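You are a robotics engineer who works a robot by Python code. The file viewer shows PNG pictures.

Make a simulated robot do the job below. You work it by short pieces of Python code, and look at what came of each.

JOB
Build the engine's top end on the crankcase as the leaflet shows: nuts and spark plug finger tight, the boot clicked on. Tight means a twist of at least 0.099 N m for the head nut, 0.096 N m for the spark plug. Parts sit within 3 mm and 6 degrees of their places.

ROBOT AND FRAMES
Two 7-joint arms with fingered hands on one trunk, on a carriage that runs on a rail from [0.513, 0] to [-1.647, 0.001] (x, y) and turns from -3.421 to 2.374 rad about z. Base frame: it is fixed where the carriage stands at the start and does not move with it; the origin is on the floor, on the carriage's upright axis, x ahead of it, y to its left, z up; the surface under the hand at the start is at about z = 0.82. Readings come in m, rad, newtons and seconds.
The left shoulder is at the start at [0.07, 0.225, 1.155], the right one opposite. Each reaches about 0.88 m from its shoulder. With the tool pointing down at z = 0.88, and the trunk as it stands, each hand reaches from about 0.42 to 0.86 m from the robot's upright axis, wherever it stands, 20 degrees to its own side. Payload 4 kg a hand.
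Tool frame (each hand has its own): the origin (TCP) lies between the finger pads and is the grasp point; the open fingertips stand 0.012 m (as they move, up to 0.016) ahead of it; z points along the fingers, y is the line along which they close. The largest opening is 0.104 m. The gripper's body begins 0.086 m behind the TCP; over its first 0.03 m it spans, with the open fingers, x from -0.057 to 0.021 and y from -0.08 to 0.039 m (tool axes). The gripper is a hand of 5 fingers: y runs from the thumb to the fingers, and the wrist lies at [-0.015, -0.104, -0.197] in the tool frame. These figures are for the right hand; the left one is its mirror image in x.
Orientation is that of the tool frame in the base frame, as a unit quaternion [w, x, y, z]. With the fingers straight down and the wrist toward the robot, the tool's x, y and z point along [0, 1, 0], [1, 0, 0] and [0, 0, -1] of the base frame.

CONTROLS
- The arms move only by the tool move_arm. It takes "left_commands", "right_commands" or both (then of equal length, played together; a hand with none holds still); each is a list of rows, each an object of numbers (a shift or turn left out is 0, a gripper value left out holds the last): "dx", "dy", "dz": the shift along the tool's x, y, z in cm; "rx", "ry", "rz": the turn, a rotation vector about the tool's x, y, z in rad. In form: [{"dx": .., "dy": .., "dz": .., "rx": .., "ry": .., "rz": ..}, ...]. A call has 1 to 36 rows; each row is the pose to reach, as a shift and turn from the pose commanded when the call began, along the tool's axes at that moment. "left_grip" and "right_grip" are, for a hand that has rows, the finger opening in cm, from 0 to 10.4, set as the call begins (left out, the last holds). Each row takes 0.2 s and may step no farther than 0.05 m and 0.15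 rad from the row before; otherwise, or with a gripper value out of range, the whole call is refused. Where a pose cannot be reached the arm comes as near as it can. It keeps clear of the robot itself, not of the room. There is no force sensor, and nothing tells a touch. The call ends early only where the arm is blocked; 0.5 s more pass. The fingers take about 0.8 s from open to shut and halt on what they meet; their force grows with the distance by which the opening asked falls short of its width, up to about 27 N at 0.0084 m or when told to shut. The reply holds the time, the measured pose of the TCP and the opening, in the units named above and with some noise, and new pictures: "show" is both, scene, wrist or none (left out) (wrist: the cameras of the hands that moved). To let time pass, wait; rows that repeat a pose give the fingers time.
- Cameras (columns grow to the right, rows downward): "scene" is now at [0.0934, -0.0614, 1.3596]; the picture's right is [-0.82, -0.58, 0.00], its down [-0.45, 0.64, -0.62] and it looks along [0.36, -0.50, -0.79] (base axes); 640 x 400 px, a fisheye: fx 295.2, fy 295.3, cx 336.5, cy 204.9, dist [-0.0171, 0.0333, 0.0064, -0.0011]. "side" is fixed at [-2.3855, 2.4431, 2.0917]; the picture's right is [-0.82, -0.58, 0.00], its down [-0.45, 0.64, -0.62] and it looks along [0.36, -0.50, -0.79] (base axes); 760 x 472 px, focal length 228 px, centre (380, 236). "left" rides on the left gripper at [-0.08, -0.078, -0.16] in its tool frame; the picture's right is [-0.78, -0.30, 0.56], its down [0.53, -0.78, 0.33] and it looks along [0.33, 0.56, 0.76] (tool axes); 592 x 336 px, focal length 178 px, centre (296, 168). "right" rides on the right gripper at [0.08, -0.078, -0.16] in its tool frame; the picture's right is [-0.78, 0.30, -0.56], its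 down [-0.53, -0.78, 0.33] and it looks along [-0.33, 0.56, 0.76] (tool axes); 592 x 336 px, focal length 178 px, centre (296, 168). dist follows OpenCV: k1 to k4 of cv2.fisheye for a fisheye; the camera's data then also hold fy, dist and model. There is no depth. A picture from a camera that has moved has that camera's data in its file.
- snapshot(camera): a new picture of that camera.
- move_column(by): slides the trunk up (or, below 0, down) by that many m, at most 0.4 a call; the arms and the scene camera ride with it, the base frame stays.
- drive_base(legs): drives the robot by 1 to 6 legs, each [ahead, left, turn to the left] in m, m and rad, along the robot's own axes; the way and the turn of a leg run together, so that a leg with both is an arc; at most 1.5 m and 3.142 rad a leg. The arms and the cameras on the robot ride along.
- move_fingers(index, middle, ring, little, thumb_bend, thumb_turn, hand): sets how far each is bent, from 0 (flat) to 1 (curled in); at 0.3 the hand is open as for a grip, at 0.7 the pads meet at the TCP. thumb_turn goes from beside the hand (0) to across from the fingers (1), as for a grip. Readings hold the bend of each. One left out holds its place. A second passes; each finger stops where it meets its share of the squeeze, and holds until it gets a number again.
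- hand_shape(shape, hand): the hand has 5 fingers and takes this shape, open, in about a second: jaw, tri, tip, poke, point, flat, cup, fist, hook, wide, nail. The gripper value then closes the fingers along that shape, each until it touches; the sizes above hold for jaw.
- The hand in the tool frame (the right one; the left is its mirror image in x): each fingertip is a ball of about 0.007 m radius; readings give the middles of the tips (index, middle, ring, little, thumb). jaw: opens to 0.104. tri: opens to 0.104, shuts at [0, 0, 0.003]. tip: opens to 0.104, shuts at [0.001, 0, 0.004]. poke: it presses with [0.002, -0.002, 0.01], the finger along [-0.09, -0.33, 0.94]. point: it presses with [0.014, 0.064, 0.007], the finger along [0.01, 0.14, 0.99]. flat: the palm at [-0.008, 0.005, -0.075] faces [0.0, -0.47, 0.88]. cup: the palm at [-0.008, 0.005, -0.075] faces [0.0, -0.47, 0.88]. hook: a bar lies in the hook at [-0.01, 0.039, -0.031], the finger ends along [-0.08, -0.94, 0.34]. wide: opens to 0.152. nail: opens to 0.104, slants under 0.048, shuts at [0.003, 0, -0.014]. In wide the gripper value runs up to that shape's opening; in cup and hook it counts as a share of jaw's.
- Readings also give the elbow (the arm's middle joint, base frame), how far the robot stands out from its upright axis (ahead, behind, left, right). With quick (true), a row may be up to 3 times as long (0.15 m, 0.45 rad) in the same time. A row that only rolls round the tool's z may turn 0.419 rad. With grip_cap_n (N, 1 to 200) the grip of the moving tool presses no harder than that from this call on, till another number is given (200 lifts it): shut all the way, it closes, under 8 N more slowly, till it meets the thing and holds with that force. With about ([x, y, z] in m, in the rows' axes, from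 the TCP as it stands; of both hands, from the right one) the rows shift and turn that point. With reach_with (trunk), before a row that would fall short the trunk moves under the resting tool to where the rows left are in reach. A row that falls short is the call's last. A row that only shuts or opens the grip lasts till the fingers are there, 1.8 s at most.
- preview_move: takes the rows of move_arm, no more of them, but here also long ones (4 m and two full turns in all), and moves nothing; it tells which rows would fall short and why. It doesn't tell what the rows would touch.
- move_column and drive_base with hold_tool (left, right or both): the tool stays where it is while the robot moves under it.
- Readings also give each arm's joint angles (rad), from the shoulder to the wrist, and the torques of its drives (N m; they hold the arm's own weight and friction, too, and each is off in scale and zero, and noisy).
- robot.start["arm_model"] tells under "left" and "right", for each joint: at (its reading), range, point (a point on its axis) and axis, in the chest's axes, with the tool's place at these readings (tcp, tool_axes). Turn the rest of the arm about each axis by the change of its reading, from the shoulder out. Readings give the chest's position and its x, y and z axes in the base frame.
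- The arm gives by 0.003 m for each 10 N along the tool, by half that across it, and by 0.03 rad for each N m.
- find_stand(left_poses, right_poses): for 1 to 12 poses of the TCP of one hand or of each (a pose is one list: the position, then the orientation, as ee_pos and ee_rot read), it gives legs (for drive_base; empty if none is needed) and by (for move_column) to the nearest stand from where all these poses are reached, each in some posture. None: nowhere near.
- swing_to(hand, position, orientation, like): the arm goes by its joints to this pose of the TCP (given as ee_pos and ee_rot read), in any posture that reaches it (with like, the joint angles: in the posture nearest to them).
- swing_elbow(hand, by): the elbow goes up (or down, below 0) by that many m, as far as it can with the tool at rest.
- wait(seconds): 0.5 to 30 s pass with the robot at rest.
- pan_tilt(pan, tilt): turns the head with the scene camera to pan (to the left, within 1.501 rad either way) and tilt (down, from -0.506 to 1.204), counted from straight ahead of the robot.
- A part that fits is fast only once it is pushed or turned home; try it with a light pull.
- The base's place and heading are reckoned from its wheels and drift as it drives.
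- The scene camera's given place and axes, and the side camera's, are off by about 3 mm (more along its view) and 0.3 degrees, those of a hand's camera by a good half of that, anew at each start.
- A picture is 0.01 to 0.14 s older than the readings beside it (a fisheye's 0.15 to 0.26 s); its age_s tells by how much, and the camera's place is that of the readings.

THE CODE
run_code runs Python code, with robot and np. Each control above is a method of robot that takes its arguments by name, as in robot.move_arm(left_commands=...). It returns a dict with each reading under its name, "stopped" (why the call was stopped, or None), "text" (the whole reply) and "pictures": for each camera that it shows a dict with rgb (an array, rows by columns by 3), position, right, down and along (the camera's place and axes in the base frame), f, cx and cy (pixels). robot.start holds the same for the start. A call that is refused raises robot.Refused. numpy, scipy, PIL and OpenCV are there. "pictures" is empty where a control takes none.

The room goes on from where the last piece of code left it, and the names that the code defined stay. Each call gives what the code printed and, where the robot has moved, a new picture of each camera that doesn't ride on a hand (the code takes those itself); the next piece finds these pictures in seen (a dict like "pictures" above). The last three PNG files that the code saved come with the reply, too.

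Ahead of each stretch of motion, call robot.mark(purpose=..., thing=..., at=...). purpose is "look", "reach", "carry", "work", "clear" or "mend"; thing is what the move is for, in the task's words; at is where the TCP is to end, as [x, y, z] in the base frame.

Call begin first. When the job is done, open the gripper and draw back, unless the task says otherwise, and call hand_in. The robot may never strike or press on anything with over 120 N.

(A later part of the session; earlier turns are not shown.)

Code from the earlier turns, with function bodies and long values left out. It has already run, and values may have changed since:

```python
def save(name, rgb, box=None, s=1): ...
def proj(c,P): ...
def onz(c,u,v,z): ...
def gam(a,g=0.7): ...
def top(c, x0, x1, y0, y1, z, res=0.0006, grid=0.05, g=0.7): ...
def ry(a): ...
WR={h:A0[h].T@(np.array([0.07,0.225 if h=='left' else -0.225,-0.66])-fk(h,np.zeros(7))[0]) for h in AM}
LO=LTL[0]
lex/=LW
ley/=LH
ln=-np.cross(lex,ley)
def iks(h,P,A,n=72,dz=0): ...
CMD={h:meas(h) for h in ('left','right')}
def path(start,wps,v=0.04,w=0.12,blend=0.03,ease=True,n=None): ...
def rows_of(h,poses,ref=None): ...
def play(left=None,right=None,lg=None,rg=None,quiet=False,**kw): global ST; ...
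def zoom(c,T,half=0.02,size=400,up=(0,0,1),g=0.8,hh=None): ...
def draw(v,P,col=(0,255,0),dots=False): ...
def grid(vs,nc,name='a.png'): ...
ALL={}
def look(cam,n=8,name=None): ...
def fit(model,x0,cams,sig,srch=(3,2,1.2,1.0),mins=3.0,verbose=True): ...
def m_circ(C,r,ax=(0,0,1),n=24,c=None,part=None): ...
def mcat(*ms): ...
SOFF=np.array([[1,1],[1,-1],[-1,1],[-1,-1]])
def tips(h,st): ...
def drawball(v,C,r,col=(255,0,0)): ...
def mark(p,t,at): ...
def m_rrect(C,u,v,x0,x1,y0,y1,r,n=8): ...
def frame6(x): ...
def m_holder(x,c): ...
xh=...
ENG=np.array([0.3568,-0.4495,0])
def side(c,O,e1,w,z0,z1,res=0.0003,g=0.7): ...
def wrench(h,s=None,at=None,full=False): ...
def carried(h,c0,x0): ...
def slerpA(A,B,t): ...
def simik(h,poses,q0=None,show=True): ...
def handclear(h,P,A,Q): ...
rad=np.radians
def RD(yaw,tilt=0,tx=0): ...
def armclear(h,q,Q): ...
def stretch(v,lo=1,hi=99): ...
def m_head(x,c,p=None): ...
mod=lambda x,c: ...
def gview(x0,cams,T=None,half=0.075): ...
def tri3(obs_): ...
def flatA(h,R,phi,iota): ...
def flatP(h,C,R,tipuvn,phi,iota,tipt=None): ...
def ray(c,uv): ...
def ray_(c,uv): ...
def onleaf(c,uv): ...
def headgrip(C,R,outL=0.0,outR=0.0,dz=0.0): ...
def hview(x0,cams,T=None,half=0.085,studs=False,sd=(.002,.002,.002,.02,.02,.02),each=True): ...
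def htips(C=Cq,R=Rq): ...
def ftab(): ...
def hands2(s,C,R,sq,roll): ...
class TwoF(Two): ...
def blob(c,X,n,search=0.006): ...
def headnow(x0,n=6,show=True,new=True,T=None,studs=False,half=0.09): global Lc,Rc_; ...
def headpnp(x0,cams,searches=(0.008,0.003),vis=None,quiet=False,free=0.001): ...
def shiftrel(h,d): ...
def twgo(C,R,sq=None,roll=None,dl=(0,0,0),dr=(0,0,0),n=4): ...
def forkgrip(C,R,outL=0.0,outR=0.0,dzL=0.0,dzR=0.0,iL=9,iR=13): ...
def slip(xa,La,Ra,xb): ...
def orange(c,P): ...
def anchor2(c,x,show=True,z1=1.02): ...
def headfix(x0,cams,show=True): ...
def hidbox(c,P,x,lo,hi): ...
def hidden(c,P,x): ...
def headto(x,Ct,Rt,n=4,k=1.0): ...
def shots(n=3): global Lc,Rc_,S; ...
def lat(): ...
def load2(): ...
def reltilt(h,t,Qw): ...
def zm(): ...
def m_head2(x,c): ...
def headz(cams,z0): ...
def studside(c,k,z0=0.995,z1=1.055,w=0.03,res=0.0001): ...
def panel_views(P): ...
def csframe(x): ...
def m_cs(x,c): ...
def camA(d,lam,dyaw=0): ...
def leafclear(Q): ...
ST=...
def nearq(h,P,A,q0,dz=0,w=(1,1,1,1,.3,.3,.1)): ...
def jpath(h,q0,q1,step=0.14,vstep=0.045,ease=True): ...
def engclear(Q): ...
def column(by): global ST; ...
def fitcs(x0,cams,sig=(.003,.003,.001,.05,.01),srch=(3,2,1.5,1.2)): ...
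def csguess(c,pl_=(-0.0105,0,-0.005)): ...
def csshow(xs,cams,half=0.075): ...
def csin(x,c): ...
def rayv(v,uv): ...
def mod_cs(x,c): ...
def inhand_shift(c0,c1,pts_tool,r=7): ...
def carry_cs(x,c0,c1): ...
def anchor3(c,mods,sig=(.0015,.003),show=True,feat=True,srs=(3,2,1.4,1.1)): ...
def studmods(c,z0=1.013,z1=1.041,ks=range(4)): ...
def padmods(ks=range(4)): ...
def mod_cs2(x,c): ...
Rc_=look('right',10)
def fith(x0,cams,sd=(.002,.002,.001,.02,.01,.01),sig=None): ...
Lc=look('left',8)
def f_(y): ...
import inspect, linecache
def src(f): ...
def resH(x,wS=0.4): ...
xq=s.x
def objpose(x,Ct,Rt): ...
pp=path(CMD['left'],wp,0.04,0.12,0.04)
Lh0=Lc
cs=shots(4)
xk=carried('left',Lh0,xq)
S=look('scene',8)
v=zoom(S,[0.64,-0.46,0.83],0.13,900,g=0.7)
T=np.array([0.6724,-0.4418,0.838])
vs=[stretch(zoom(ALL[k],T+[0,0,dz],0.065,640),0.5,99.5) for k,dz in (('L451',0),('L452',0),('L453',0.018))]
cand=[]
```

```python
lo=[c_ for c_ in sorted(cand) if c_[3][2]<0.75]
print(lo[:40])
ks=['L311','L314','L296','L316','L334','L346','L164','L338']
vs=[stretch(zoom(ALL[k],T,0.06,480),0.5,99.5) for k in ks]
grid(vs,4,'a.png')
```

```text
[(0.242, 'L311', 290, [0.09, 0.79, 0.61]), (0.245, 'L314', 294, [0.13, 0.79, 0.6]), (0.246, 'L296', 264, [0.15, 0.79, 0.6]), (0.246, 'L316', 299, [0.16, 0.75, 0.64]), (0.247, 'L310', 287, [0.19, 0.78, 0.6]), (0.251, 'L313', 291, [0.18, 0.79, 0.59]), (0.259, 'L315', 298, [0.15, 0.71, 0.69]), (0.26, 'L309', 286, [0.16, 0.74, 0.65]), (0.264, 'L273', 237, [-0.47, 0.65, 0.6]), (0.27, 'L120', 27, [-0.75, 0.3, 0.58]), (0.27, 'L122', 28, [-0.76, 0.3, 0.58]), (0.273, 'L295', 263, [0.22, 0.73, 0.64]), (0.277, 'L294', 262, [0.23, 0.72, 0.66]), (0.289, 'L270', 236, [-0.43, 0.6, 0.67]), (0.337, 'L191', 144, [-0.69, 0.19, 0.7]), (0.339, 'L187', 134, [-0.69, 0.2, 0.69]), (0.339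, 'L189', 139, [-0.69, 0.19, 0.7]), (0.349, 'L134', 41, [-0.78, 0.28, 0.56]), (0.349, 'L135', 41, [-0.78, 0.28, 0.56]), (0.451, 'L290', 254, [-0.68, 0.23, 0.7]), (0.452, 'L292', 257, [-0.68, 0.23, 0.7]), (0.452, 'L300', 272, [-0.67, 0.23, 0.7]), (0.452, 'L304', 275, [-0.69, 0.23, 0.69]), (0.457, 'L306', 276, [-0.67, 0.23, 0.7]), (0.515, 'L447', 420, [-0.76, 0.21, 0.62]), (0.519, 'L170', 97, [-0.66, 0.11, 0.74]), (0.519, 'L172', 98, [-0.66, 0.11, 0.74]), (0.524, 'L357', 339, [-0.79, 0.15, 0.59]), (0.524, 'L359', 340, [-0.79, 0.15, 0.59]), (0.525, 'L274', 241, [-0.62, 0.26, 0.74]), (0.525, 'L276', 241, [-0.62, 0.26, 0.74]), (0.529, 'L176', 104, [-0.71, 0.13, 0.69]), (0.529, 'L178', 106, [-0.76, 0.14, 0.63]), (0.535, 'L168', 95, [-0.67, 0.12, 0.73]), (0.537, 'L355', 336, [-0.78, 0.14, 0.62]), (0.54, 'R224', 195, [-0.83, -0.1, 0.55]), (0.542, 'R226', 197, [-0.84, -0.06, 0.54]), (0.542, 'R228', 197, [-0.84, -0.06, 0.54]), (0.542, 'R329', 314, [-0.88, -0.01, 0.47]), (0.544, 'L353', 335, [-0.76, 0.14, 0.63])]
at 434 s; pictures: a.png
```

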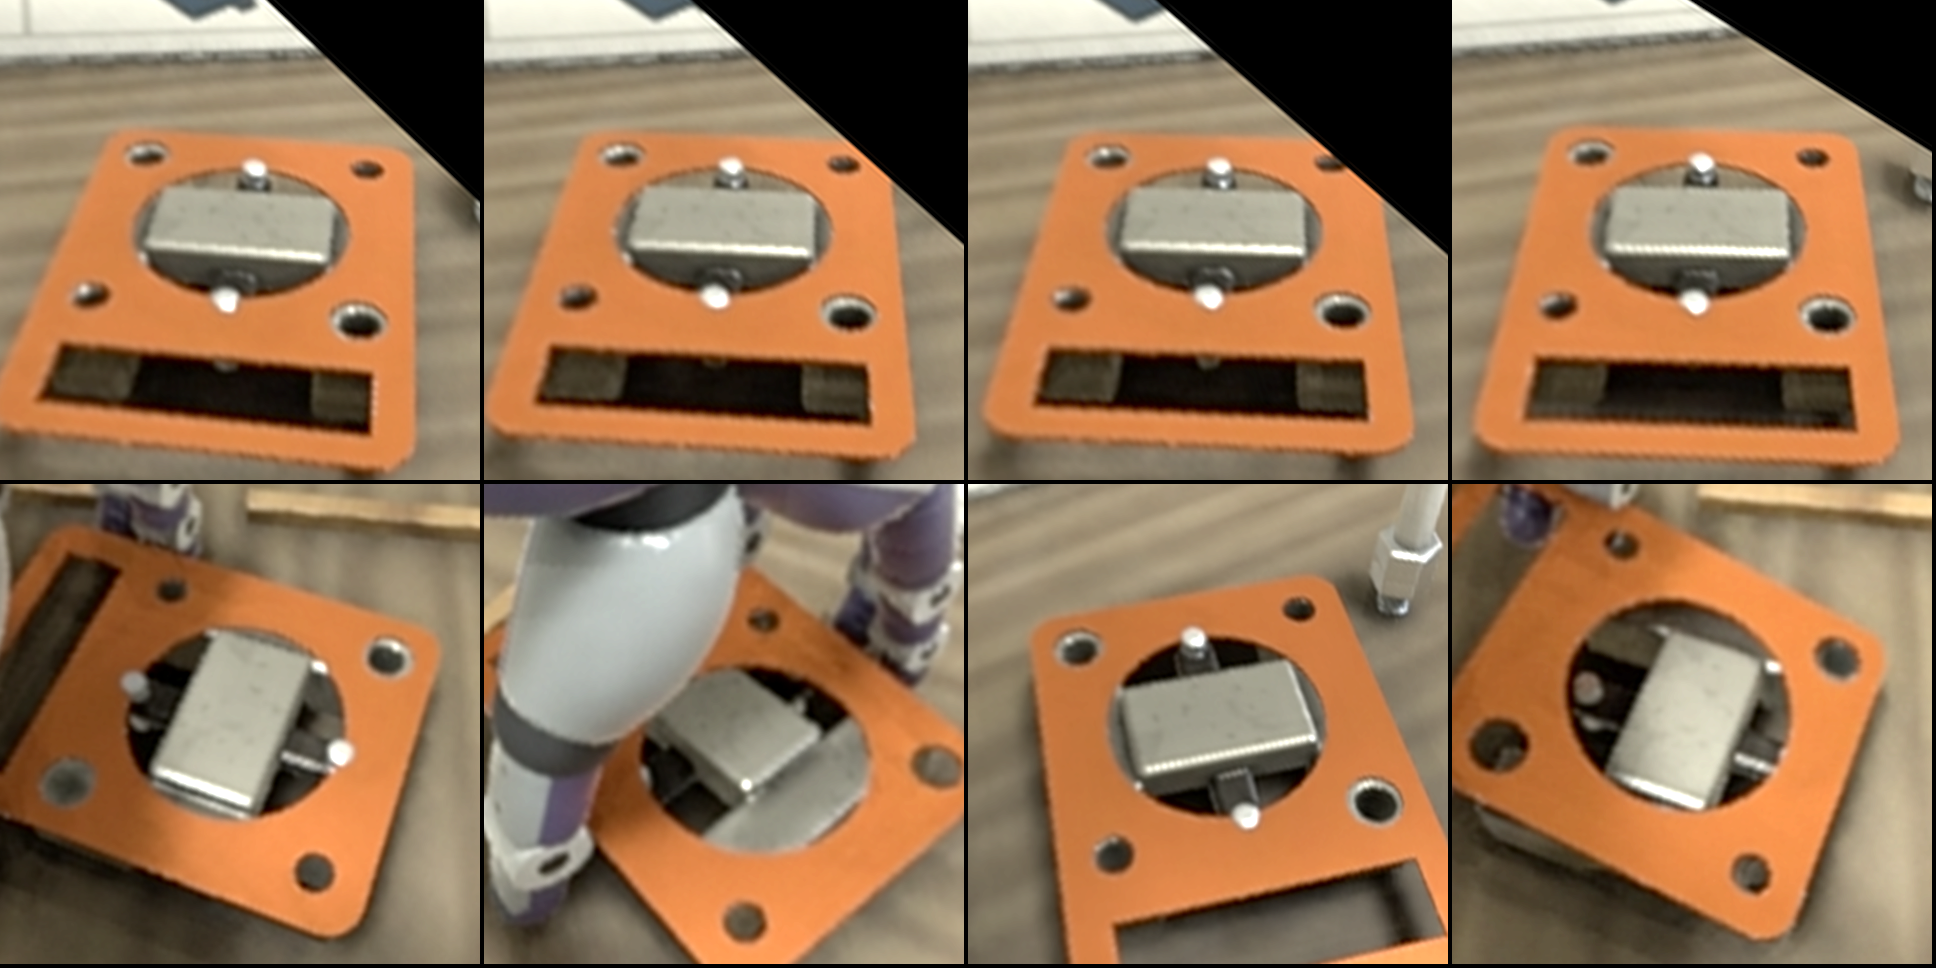

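```python
ks=['L447','L445','L449','L357','L120','L191','L273','L435']
vs=[stretch(zoom(ALL[k],T-[0,0,0.005],0.06,480),0.5,99.5) for k in ks]
grid(vs,4,'a.png')
C,R=frame6(xh[:6]); u,v,n=R.T
ims=[]
for k,sg in (('L447',-1),('L120',-1),('L191',-1),('L273',-1),('L451',1)):
    O=C+sg*0.039*u-0.045*v*sg*(-1)*(-1)
    a=side(ALL[k],C+sg*0.039*u-0.045*v,v,0.09,0.812,0.856,0.00012); ims.append(np.clip((a.astype(float)-a.min())*255/(np.percentile(a,99)-a.min()),0,255))
save('b.png',np.vstack([np.hstack(ims[:2]),np.hstack(ims[2:4]),np.hstack([ims[4],ims[4]*0])]))
```

```text
at 434 s; pictures: a.png, b.png
```

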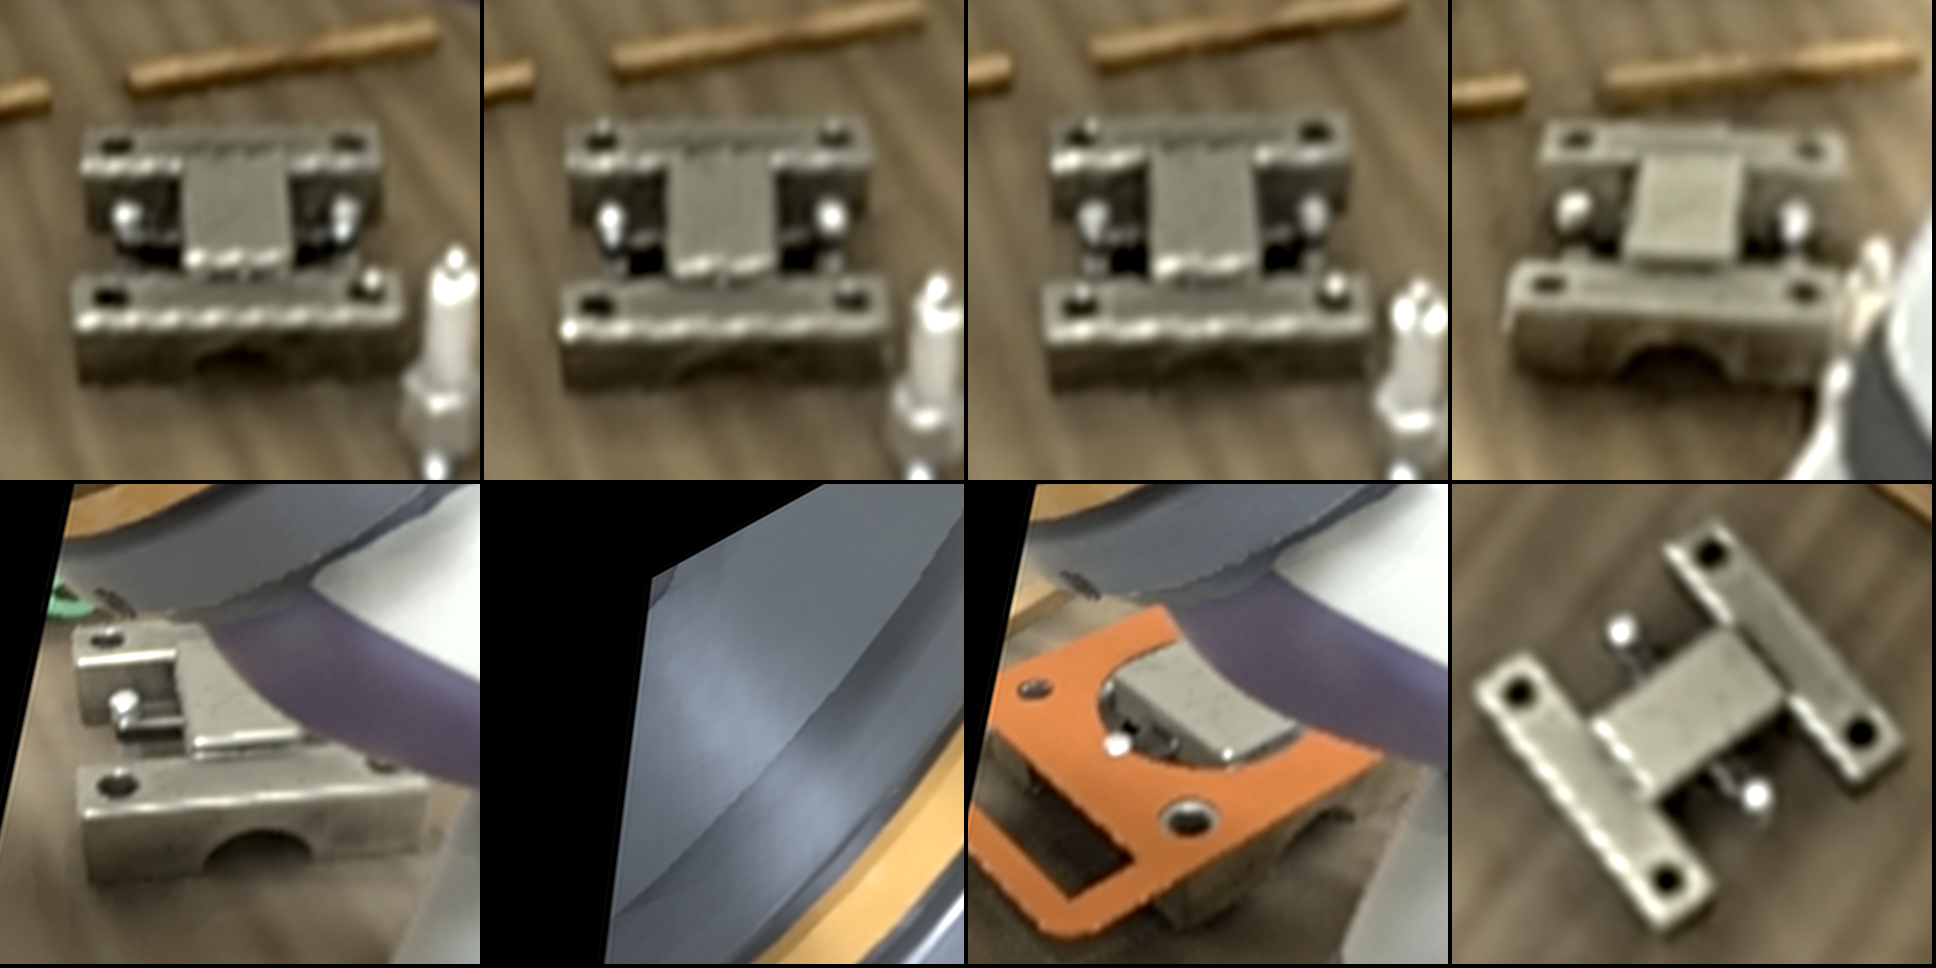

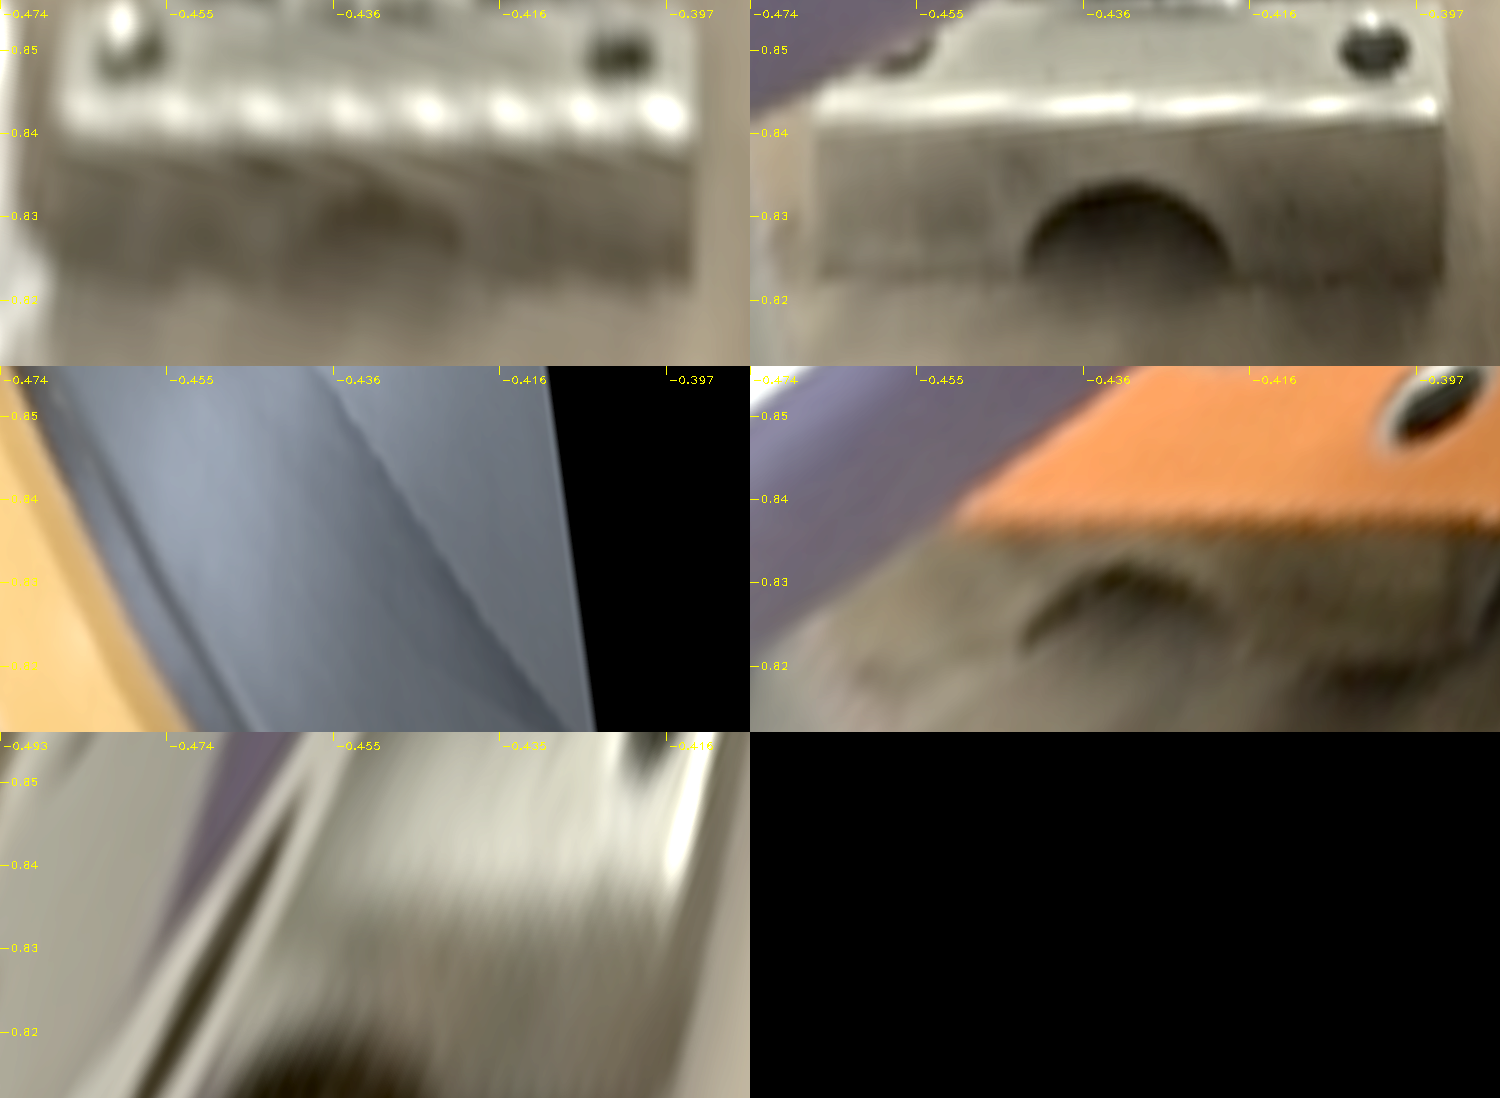

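```python
import re
names=sorted([k for k in linecache.cache if re.match(r'code\d+$',k)],key=lambda s:int(s[4:]))
print(len(names),names[-1])
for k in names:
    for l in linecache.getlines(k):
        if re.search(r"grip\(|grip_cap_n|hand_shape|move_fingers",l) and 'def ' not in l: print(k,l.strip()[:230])
```

```text
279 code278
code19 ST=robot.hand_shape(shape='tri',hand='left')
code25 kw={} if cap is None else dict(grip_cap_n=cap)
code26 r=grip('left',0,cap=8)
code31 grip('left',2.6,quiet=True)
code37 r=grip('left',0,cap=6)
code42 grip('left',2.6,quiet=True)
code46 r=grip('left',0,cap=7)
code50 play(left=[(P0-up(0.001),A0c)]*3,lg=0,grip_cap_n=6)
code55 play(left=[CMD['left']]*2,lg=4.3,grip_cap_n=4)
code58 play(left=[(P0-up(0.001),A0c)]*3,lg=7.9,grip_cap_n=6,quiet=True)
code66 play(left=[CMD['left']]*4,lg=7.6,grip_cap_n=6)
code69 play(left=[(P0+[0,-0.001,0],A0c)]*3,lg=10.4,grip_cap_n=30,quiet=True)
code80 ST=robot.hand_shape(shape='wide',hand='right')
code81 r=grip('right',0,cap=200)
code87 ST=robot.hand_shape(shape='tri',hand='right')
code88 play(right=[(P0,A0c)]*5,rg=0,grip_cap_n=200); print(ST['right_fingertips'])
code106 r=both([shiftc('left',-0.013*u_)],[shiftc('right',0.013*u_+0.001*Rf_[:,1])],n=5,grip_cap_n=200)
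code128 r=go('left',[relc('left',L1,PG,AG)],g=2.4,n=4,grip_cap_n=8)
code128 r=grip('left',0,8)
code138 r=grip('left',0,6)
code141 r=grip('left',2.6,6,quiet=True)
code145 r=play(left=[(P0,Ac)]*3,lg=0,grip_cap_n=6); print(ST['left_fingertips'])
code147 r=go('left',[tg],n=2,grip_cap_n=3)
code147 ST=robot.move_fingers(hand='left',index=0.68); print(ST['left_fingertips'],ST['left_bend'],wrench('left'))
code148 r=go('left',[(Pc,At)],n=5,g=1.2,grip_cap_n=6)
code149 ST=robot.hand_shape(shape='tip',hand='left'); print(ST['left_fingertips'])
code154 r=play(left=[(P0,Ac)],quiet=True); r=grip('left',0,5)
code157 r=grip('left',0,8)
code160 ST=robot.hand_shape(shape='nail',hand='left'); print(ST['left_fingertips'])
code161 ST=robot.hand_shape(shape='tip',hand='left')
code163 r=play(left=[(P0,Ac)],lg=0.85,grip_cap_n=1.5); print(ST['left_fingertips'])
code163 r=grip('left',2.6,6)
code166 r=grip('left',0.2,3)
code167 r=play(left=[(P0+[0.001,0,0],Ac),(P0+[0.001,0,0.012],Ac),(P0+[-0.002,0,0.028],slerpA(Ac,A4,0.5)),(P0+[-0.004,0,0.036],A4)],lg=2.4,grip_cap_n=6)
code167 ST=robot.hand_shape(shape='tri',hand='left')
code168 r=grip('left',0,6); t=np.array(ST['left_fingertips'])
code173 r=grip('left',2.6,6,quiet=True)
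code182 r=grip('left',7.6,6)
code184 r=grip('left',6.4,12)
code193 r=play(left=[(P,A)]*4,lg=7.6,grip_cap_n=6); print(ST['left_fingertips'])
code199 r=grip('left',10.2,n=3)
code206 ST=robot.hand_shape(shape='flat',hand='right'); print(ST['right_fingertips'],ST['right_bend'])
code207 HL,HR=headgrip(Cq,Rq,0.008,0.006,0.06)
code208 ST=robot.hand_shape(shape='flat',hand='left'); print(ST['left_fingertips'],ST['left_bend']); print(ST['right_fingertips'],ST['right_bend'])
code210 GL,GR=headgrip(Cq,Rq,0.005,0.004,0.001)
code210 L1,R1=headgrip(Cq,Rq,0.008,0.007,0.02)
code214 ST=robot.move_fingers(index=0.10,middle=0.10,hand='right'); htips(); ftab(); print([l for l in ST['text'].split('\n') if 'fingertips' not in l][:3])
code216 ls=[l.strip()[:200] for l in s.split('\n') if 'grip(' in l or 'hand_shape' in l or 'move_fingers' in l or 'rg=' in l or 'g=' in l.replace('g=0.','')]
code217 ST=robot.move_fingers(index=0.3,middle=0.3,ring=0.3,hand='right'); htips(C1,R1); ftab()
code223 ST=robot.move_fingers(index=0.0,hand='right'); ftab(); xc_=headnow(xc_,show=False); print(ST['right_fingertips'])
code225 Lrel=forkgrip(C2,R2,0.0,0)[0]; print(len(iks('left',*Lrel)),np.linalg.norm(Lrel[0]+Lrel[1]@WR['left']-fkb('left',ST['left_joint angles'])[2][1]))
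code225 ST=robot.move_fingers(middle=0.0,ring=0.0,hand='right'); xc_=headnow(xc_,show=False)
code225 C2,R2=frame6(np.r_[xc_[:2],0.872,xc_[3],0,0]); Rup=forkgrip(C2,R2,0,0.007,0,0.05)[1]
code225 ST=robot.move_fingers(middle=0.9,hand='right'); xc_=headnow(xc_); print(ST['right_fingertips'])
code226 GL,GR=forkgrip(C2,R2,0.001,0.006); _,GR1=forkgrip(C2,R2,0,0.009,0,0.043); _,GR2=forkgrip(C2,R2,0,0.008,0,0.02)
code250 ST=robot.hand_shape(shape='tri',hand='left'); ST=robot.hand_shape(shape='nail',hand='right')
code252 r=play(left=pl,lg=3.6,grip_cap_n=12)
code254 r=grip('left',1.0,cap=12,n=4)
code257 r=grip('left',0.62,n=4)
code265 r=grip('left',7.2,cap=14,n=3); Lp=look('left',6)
at 434 s; pictures: none, as the robot has not moved
```

```python
v=zoom(S,[0.64,-0.46,0.83],0.13,900,g=0.7)
H=np.array([onz(v,*uv,0.8416) for uv in [(479,147),(392,293),(577,361),(664,216)]]); print(H, [np.linalg.norm(H[i]-H[(i+1)%4]).round(4) for i in range(4)])
cen=H.mean(0); uu=(H[1]+H[2]-H[0]-H[3]); vv=(H[0]+H[1]-H[2]-H[3]); yaw_u=np.mean([np.arctan2(uu[1],uu[0]),np.arctan2(vv[1],vv[0])+np.pi/2]); print(cen,np.degrees(yaw_u))
xb=np.r_[cen,yaw_u,0,0]
print(LO,lex,ley,ln)
C,R=frame6(xb); u,v_,n=R.T
for d in (0.039,0.053,0.06): print(d,[round(leafclear(np.r_[(C-d*u)[:2],z]),4) for z in (0.829,0.85,0.88)])
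yawT=np.degrees(yaw_u)-180; At=RD(yawT); print(yawT,At.round(2))
Pg=np.r_[C[:2],0.833]
pp=path(CMD['left'],[(np.array([0.47,-0.455,1.10]),slerpA(CMD['left'][1],At,0.35)),(np.array([0.64,-0.49,0.97]),At),(Pg+[0,0.004,0.045],At)],0.04,0.14,0.04)
o=simik('left',pp+[(Pg,At)]); print(len(pp))
print('wrist/leaf',[round(leafclear(P_+A_@WR['left']),3) for P_,A_ in pp], 'knuckles',[round(leafclear(P_+A_@np.array([0.02,0.07,-0.06])),3) for P_,A_ in pp])
```

```text
[[ 0.7101 -0.536   0.8416]
 [ 0.6866 -0.4796  0.8416]
 [ 0.6322 -0.5029  0.8416]
 [ 0.6532 -0.559   0.8416]] [np.float64(0.0611), np.float64(0.0592), np.float64(0.0599), np.float64(0.0613)]
[ 0.6706 -0.5194  0.8416] 112.07347735541533
[ 0.8674 -0.7347  1.0902] [-0.9981  0.0611  0.    ] [ 0.03    0.49   -0.8712] [0.0533 0.8696 0.4909]
0.039 [np.float64(0.0179), np.float64(0.0282), np.float64(0.043)]
0.053 [np.float64(0.0069), np.float64(0.0172), np.float64(0.032)]
0.06 [np.float64(0.0014), np.float64(0.0117), np.float64(0.0265)]
-67.92652264458467 [[ 0.93  0.38  0.  ]
 [ 0.38 -0.93  0.  ]
 [ 0.    0.   -1.  ]]
[[ 1.0136  0.6614 -1.1006  1.7211  1.6861 -1.3691 -0.5625  0.7003 -0.2958  1.2353]
 [ 0.9757  0.835  -1.0605  1.8596  1.6059 -1.2592 -0.3471  0.7444 -0.2575  1.2482]
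 [ 0.9366  0.9949 -1.0278  1.9714  1.5028 -1.1604 -0.1194  0.7785 -0.2178  1.2654]
 [ 0.868   1.1103 -1.0251  2.0341  1.3301 -1.0493  0.1284  0.7984 -0.1839  1.2757]
 [ 0.7815  1.1775 -1.0336  2.0589  1.092  -0.967   0.4259  0.8079 -0.16    1.2788]
 [ 0.691   1.2034 -1.0307  2.055   0.8329 -0.9546  0.7528  0.8111 -0.1456  1.2754]
 [ 0.6071  1.1895 -1.0183  2.0185  0.6008 -1.0105  1.0609  0.809  -0.1396  1.2644]
 [ 0.5423  1.1378 -1.0121  1.923   0.4357 -1.0631  1.2796  0.8013 -0.1407  1.2454]
 [ 0.5021  1.039  -1.0397  1.6873  0.354  -0.9185  1.292   0.7844 -0.1497  1.216 ]
 [ 0.4738  0.9211 -1.0634  1.4677  0.2765 -0.7853  1.2994  0.7606 -0.1605  1.1844]] [ 0.4738  0.9211 -1.0634  1.4677  0.2765 -0.7853  1.2994  0.7606 -0.1605  1.1844]
18
wrist/leaf [np.float64(0.273), np.float64(0.29), np.float64(0.306), np.float64(0.323), np.float64(0.338), np.float64(0.348), np.float64(0.352), np.float64(0.355), np.float64(0.356), np.float64(0.356), np.float64(0.354), np.float64(0.35), np.float64(0.344), np.float64(0.336), np.float64(0.321), np.float64(0.299), np.float64(0.273), np.float64(0.261)] knuckles [np.float64(0.259), np.float64(0.239), np.float64(0.22), np.float64(0.205), np.float64(0.193), np.float64(0.182), np.float64(0.171), np.float64(0.161), np.float64(0.152), np.float64(0.145), np.float64(0.138), np.float64(0.133), np.float64(0.129), np.float64(0.126), np.float64(0.116), np.float64(0.097), np.float64(0.071), np.float64(0.058)]
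at 434 s; pictures: none, as the robot has not moved
```

```python
mark('mend','cam holder',Pg)
ST=robot.hand_shape(shape='tip',hand='left'); print(ST['left_fingertips'])
pp=path(CMD['left'],[(np.array([0.47,-0.455,1.10]),slerpA(CMD['left'][1],At,0.35)),(np.array([0.64,-0.49,0.97]),At),(Pg+[0,0.003,0.030],At)],0.04,0.14,0.04)
r=play(left=pp,lg=8.7); print(ST['left_fingertips'])
Lc=look('left',6); S=look('scene',4)
xb2,modh=fith(xb,[Lc],sd=(.003,.003,.0005,.03,.002,.002),sig=np.array([.004,.004,.0006,.05,.003,.003])); print(xb2)
vs=[zoom(c,xb[:3],0.075,800) for c in (Lc,S)]
for v in vs:
    draw(v,m_holder(np.r_[xb2,xh[6:]],None)[0],dots=True)
    for t in tips('left',ST)[[0,4]]: drawball(v,t,0.007)
save('a.png',np.hstack([v['rgb'] for v in vs]))
C,R=frame6(xb2); print(((tips('left',ST)-C)@R*1000).round(1))
```

```text
[[0.0007, 0.0549, 0.0038], [0.01, -0.0039, -0.0427], [0.0252, -0.0069, -0.0551], [0.0357, -0.0096, -0.0618], [0.0, -0.059, 0.0022]]
t 439.4 stopped: None
  left [ 0.6689 -0.515   0.8639] err [-1.7  1.4  0.9] [ 0.2 -0.1 -0.3] gap 0.0875 F [-0.4  1.7  2.1] q [0.5, 0.99, -1.08, 1.57, 0.32, -0.84, 1.3]
[[-0.0003, 0.0516, 0.0039], [0.0088, -0.0033, -0.0467], [0.0252, -0.0069, -0.0551], [0.0365, -0.0085, -0.0615], [0.0004, -0.0507, 0.0032]]
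  fit [('L464', 67, 0.26)]
[ 0.6705 -0.5183  0.8429  1.9664 -0.007  -0.0008]
[[-48.1   1.3  16.6]
 [  6.2  -8.4  67.8]
 [  9.4 -24.8  76.3]
 [ 10.8 -36.1  82.8]
 [ 54.2  -1.   18.4]]
at 439 s; pictures: scene, side, a.png
```

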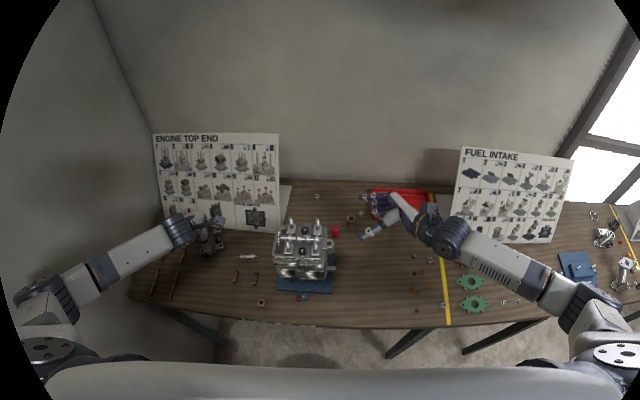

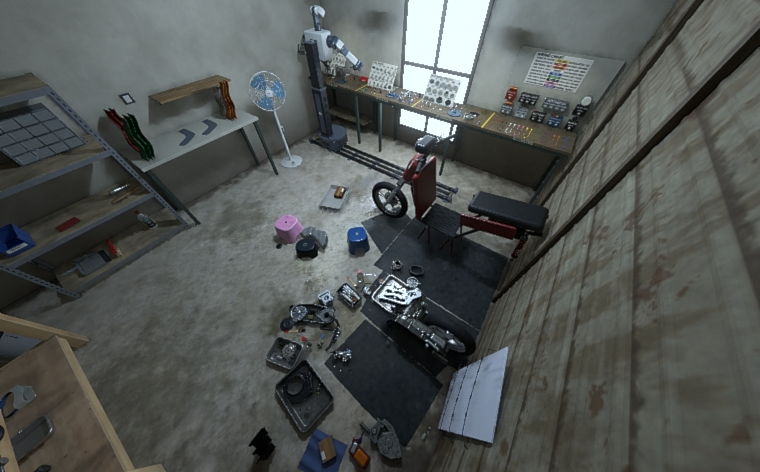

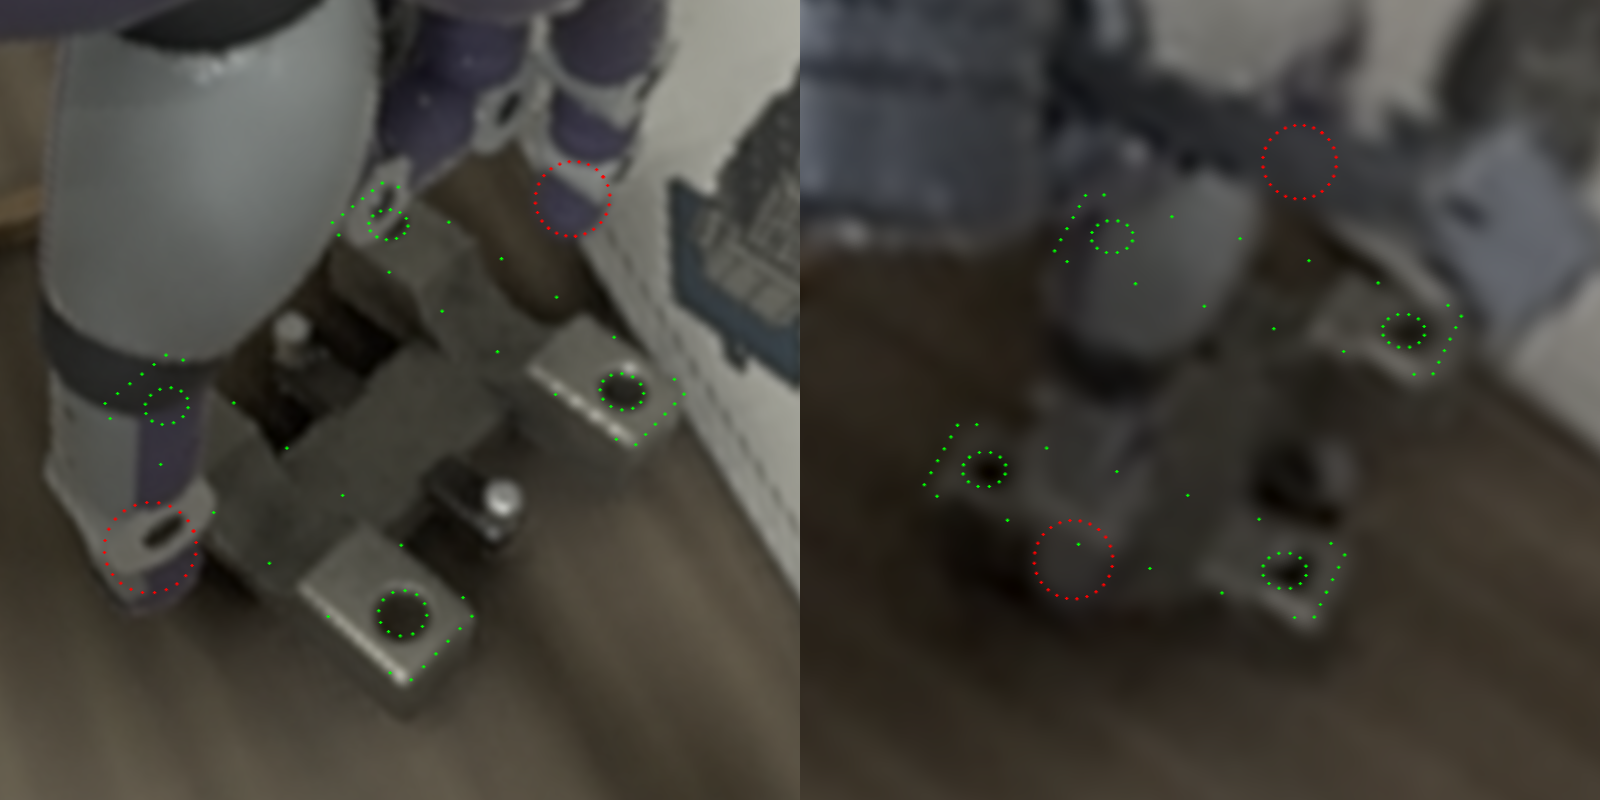

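```python
def m_feet(x,c):
    C,R=frame6(x[:6]); u,v,n=R.T; ms=[m_circ(C+0.03*(i*u+j*v),xh[6],n,12) for i,j in SOFF]
    for i,j in SOFF: ms.append(m_rrect(C+0.03*i*u,u,v,-xh[7],xh[7],*((0.012,xh[8]) if j>0 else (-xh[8],-0.012)),0.001,6))
    return mcat(*ms)
x0=xb2.copy(); x0[2]=0.846
xb3=fit(m_feet,x0,[Lc,S],np.array([.004,.004,.004,.05,.05,.05]),srch=(3,2,1.5,1),mins=2); print(xb3)
vs=[stretch(zoom(c,xb[:3],0.075,800),0.5,90) for c in (Lc,S)]
for v in vs: draw(v,m_feet(xb3,None)[0],dots=True)
save('a.png',np.hstack([v['rgb'] for v in vs]))
print(tri3([(zoom(Lc,xb[:3],0.075,800),(402,613)),(zoom(S,xb[:3],0.075,800),(490,570))]),tri3([(zoom(Lc,xb[:3],0.075,800),(622,390)),(zoom(S,xb[:3],0.075,800),(607,331))]))
save('b.png',gam(Lc['rgb'],0.7),s=2)
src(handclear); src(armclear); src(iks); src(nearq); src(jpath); print(WR)
```

```text
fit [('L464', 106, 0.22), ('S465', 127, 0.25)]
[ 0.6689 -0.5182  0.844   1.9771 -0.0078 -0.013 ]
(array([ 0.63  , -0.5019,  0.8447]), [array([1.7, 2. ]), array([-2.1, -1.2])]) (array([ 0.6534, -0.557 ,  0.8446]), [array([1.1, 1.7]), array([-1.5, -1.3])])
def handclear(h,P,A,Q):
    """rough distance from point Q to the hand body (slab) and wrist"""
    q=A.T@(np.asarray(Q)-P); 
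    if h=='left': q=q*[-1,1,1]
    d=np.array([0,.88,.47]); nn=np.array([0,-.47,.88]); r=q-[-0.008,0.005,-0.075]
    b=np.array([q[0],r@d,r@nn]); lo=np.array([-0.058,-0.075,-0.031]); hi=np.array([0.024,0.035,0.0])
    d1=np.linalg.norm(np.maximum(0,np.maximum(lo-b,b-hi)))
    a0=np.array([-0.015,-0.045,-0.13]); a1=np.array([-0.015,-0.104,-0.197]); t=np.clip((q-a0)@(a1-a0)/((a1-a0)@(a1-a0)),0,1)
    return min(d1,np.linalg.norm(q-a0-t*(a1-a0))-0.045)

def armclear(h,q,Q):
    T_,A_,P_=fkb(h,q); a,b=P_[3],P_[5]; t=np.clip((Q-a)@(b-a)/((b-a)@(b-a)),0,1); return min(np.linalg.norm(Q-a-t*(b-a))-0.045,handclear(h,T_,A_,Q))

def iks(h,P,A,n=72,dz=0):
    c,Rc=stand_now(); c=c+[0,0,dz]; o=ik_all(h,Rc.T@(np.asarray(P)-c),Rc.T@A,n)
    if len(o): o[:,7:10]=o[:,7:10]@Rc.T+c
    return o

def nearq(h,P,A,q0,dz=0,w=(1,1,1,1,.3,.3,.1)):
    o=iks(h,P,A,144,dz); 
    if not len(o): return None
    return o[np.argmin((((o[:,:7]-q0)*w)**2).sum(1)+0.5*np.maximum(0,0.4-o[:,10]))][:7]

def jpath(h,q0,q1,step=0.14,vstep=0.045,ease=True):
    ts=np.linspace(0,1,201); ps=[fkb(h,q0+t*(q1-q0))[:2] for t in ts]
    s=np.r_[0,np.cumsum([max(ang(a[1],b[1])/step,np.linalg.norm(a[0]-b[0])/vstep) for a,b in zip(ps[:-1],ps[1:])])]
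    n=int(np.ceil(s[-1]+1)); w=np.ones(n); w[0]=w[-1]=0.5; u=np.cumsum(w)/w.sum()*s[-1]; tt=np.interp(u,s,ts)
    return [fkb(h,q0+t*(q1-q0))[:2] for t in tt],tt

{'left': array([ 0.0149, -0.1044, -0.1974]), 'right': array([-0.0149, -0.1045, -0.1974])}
at 439 s; pictures: a.png, b.png
```

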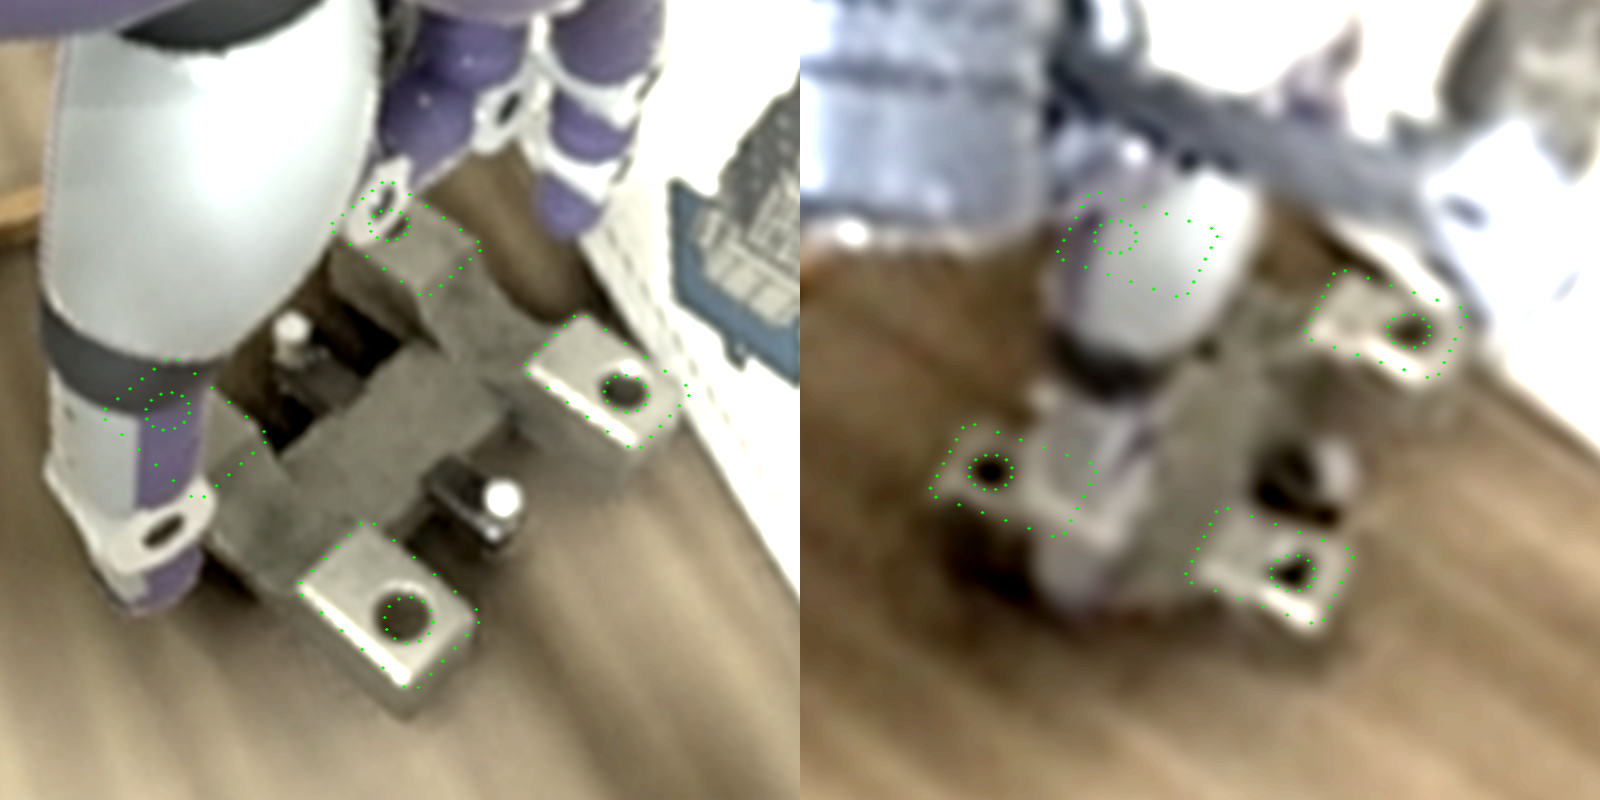

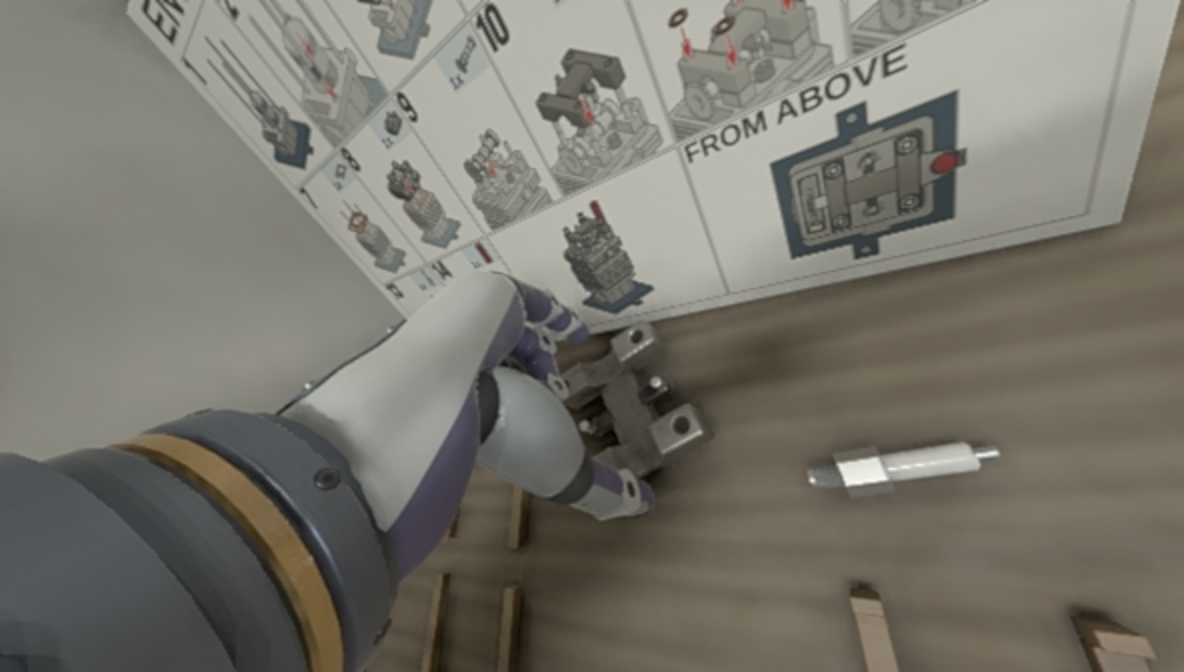

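```python
def AT(yaw,tau): return RD(yaw)@ry(-rad(tau))
def pin(Q,A): return (np.asarray(Q,float)-A@np.array([0,0,0.0035]),A)
C,R=frame6(np.r_[0.6695,-0.5182,0.845,1.972,0,0]); u=R[:,0]; w=-R[:,1]; y0=np.degrees(1.972)-180
Q0=np.r_[(C+0.026*w+0.001*u)[:2],0.8352]
A1=AT(y0,40)
ap=path(CMD['left'],[pin(Q0+0.022*(-A1[:,2])+[0,0,0.006],A1),pin(Q0,A1)],0.02,0.12,0.01)
Qs=np.array([0.705,-0.425,0.821+0.065]); y1=-85
f1=[pin(Q0+[0.002,0.012,0.018],AT(y0-1,27)),pin(Q0+[0.005,0.04,0.047],AT(y0-6,0)),pin(Qs+[0,-0.015,0.008],AT(y1+3,-38)),pin(Qs+[0,0,0.006],AT(y1,-50))]
p1=path(ap[-1],f1,0.02,0.13,0.01)
p2=path(pin(Qs,AT(y1,-50)),[pin(Qs,AT(y1,55))],0.02,0.13)
w1=RD(y1)[:,0]; Fe=np.r_[(Qs-0.010*w1)[:2],0.821]
def arc(th): 
    t=rad(th); return Fe+0.010*(np.cos(t)*w1+np.sin(t)*np.array([0,0,1.]))+0.065*(np.cos(t)*np.array([0,0,1.])-np.sin(t)*w1)
p3=[pin(arc(th),AT(y1,55-th)) for th in np.linspace(0,90,15)[1:]]
o=simik('left',ap+p1+p2+p3); print(len(ap),len(p1),len(p2),len(p3)); print(np.abs(o[:,:7]).max(0), o[:,7].max())
cam=np.array([-0.08,-0.078,-0.16])
print('cam',[(P_+A_@cam).round(3).tolist() for P_,A_ in (p1[-1],p3[-1])],[round(engclear(P_+A_@cam),3) for P_,A_ in (p1[-1],p3[-1])], arc(90))
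print('little',[(P_+A_@np.array([0.058,0.02,-0.06])).round(3).tolist() for P_,A_ in (ap[-1],p2[-1])], 'leaf',leafclear(Q0-0.0505*u))
r=robot.preview_move(left_commands=rows_of('left',(ap+p1)[::2]+p2[::3]+p3[::2])); print(r['text'][:600])
```

```text
[[ 0.483   1.0069 -1.0689  1.5602  0.3356 -0.7647  1.3244  0.778  -0.1517  1.2084]
 [ 0.5728  1.1333 -1.4158  1.2542  0.7308  0.2074  1.466   0.7993 -0.1415  1.2435]
 [ 0.2744  1.1432 -0.9143  1.5688  0.479  -0.4163  1.2766  0.8011 -0.1049  1.2317]
 [ 0.3626  1.0533 -1.0296  1.8188  0.0525 -1.1868  1.0808  0.7861 -0.1262  1.2104]
 [ 0.3515  1.0151 -1.1321  1.8396 -0.1421 -1.3354  1.0046  0.7784 -0.1269  1.1981]
 [ 0.2837  1.3163 -1.0371  1.7716  0.3551 -0.4615  1.1866  0.8224 -0.0886  1.2826]
 [ 1.175   1.175  -2.392   1.2512  0.8486  0.7233  1.4663  0.8095 -0.1777  1.3091]
 [ 1.1673  1.2831 -2.191   1.5555  1.0417  0.2418  1.0069  0.8213 -0.1489  1.3233]
 [ 1.5433  0.7803 -2.7763  1.8415  3.1098  0.8528 -0.8653  0.7396 -0.2996  1.3526]] [ 1.3808  0.4152 -2.7606  1.7078  3.5231  1.2497 -1.0764  0.6382 -0.3624  1.3004]
9 14 16 14
[1.5606 1.3586 2.7798 1.8737 3.5231 1.4987 1.6068] 0.8262814847673552
cam [[0.522, -0.363, 0.936], [0.465, -0.368, 0.919]] [np.float64(0.099), np.float64(0.045)] [ 0.6303 -0.4315  0.831 ]
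little [[0.779, -0.492, 0.847], [0.792, -0.437, 0.875]] leaf 0.0240830782150033
every row is in reach
left fingertips at the last pose, as now bent (base frame): [[0.636, -0.482, 0.838], [0.615, -0.429, 0.887], [0.625, -0.425, 0.902], [0.632, -0.423, 0.913], [0.627, -0.381, 0.839]]
at 439 s; pictures: scene, side
```

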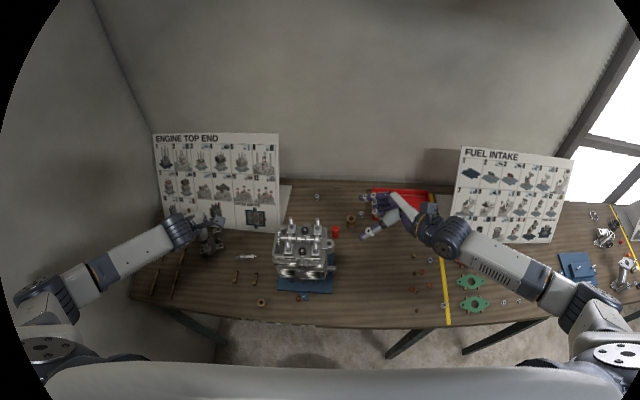

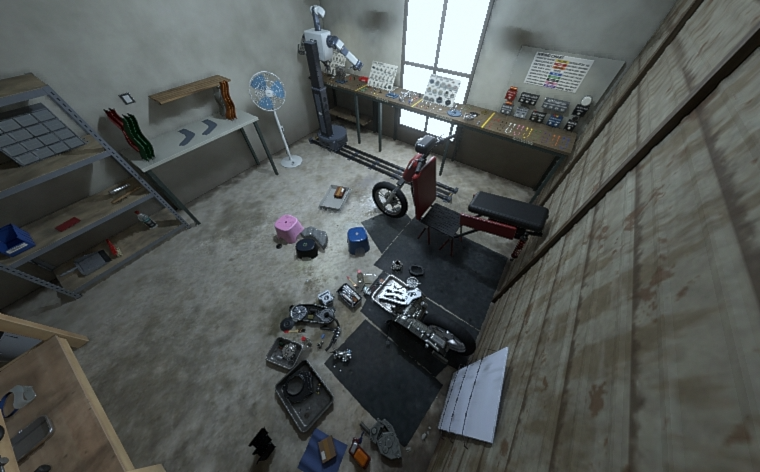

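```python
def planflip(y1,t1,t2,Qs):
    f1=[pin(Q0+[0.002,0.012,0.018],AT(y0+(y1-y0)*0.1,40-13)),pin(Q0+[0.005,0.04,0.047],AT(y0+(y1-y0)*0.4,0)),pin(Qs+[0,-0.015,0.008],AT(y0+(y1-y0)*0.85,-38)),pin(Qs+[0,0,0.006],AT(y1,-50))]
    p1=path(ap[-1],f1,0.02,0.13,0.01)
    p2=path(pin(Qs,AT(y1,-50)),[pin(Qs,AT(y1,t2))],0.02,0.13)
    w1=RD(y1)[:,0]; Fe=np.r_[(Qs-0.010*w1)[:2],0.821]; up_=np.array([0,0,1.])
    arc=lambda t: Fe+0.010*(np.cos(t)*w1+np.sin(t)*up_)+0.065*(np.cos(t)*up_-np.sin(t)*w1)
    p3=[pin(arc(rad(th)),AT(y1,t2-th)) for th in np.linspace(0,90,15)[1:]]
    return p1,p2,p3
for y1 in (-50,-60,-68,-76,-100):
  for t2 in (45,):
    p1,p2,p3=planflip(y1,40,t2,np.array([0.705,-0.415,0.886])); o=simik('left',ap+p1+p2+p3,show=False)
    print(y1,t2,'max step',np.abs(np.diff(o[:,:7],axis=0)).max(0).round(2),'end',o[-1].round(2),'cam',round(engclear(p3[-1][0]+p3[-1][1]@cam),3))
```

```text
-50 45 max step [0.22 0.11 0.35 0.14 0.17 0.26 0.15] end [ 0.55  0.48 -1.11  1.21 -0.05 -1.74  1.16  0.64 -0.23  1.12] cam 0.038
-60 45 max step [0.19 0.08 0.31 0.13 0.16 0.24 0.14] end [ 0.51  0.55 -1.19  1.36 -0.09 -1.7   1.14  0.66 -0.21  1.12] cam 0.023
-68 45 max step [0.16 0.08 0.27 0.13 0.15 0.23 0.12] end [ 0.48  0.61 -1.23  1.47 -0.14 -1.65  1.11  0.68 -0.19  1.12] cam 0.018
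-76 45 max step [0.13 0.08 0.23 0.13 0.13 0.21 0.12] end [ 0.38  0.66 -1.18  1.57 -0.25 -1.58  1.03  0.69 -0.17  1.12] cam 0.017
-100 45 max step [1.02 0.25 1.37 0.17 0.73 0.47 0.59] end [ 1.33  0.27 -2.94  1.77  3.41  1.42 -1.05  0.6  -0.37  1.28] cam 0.11
at 439 s; pictures: none, as the robot has not moved
```

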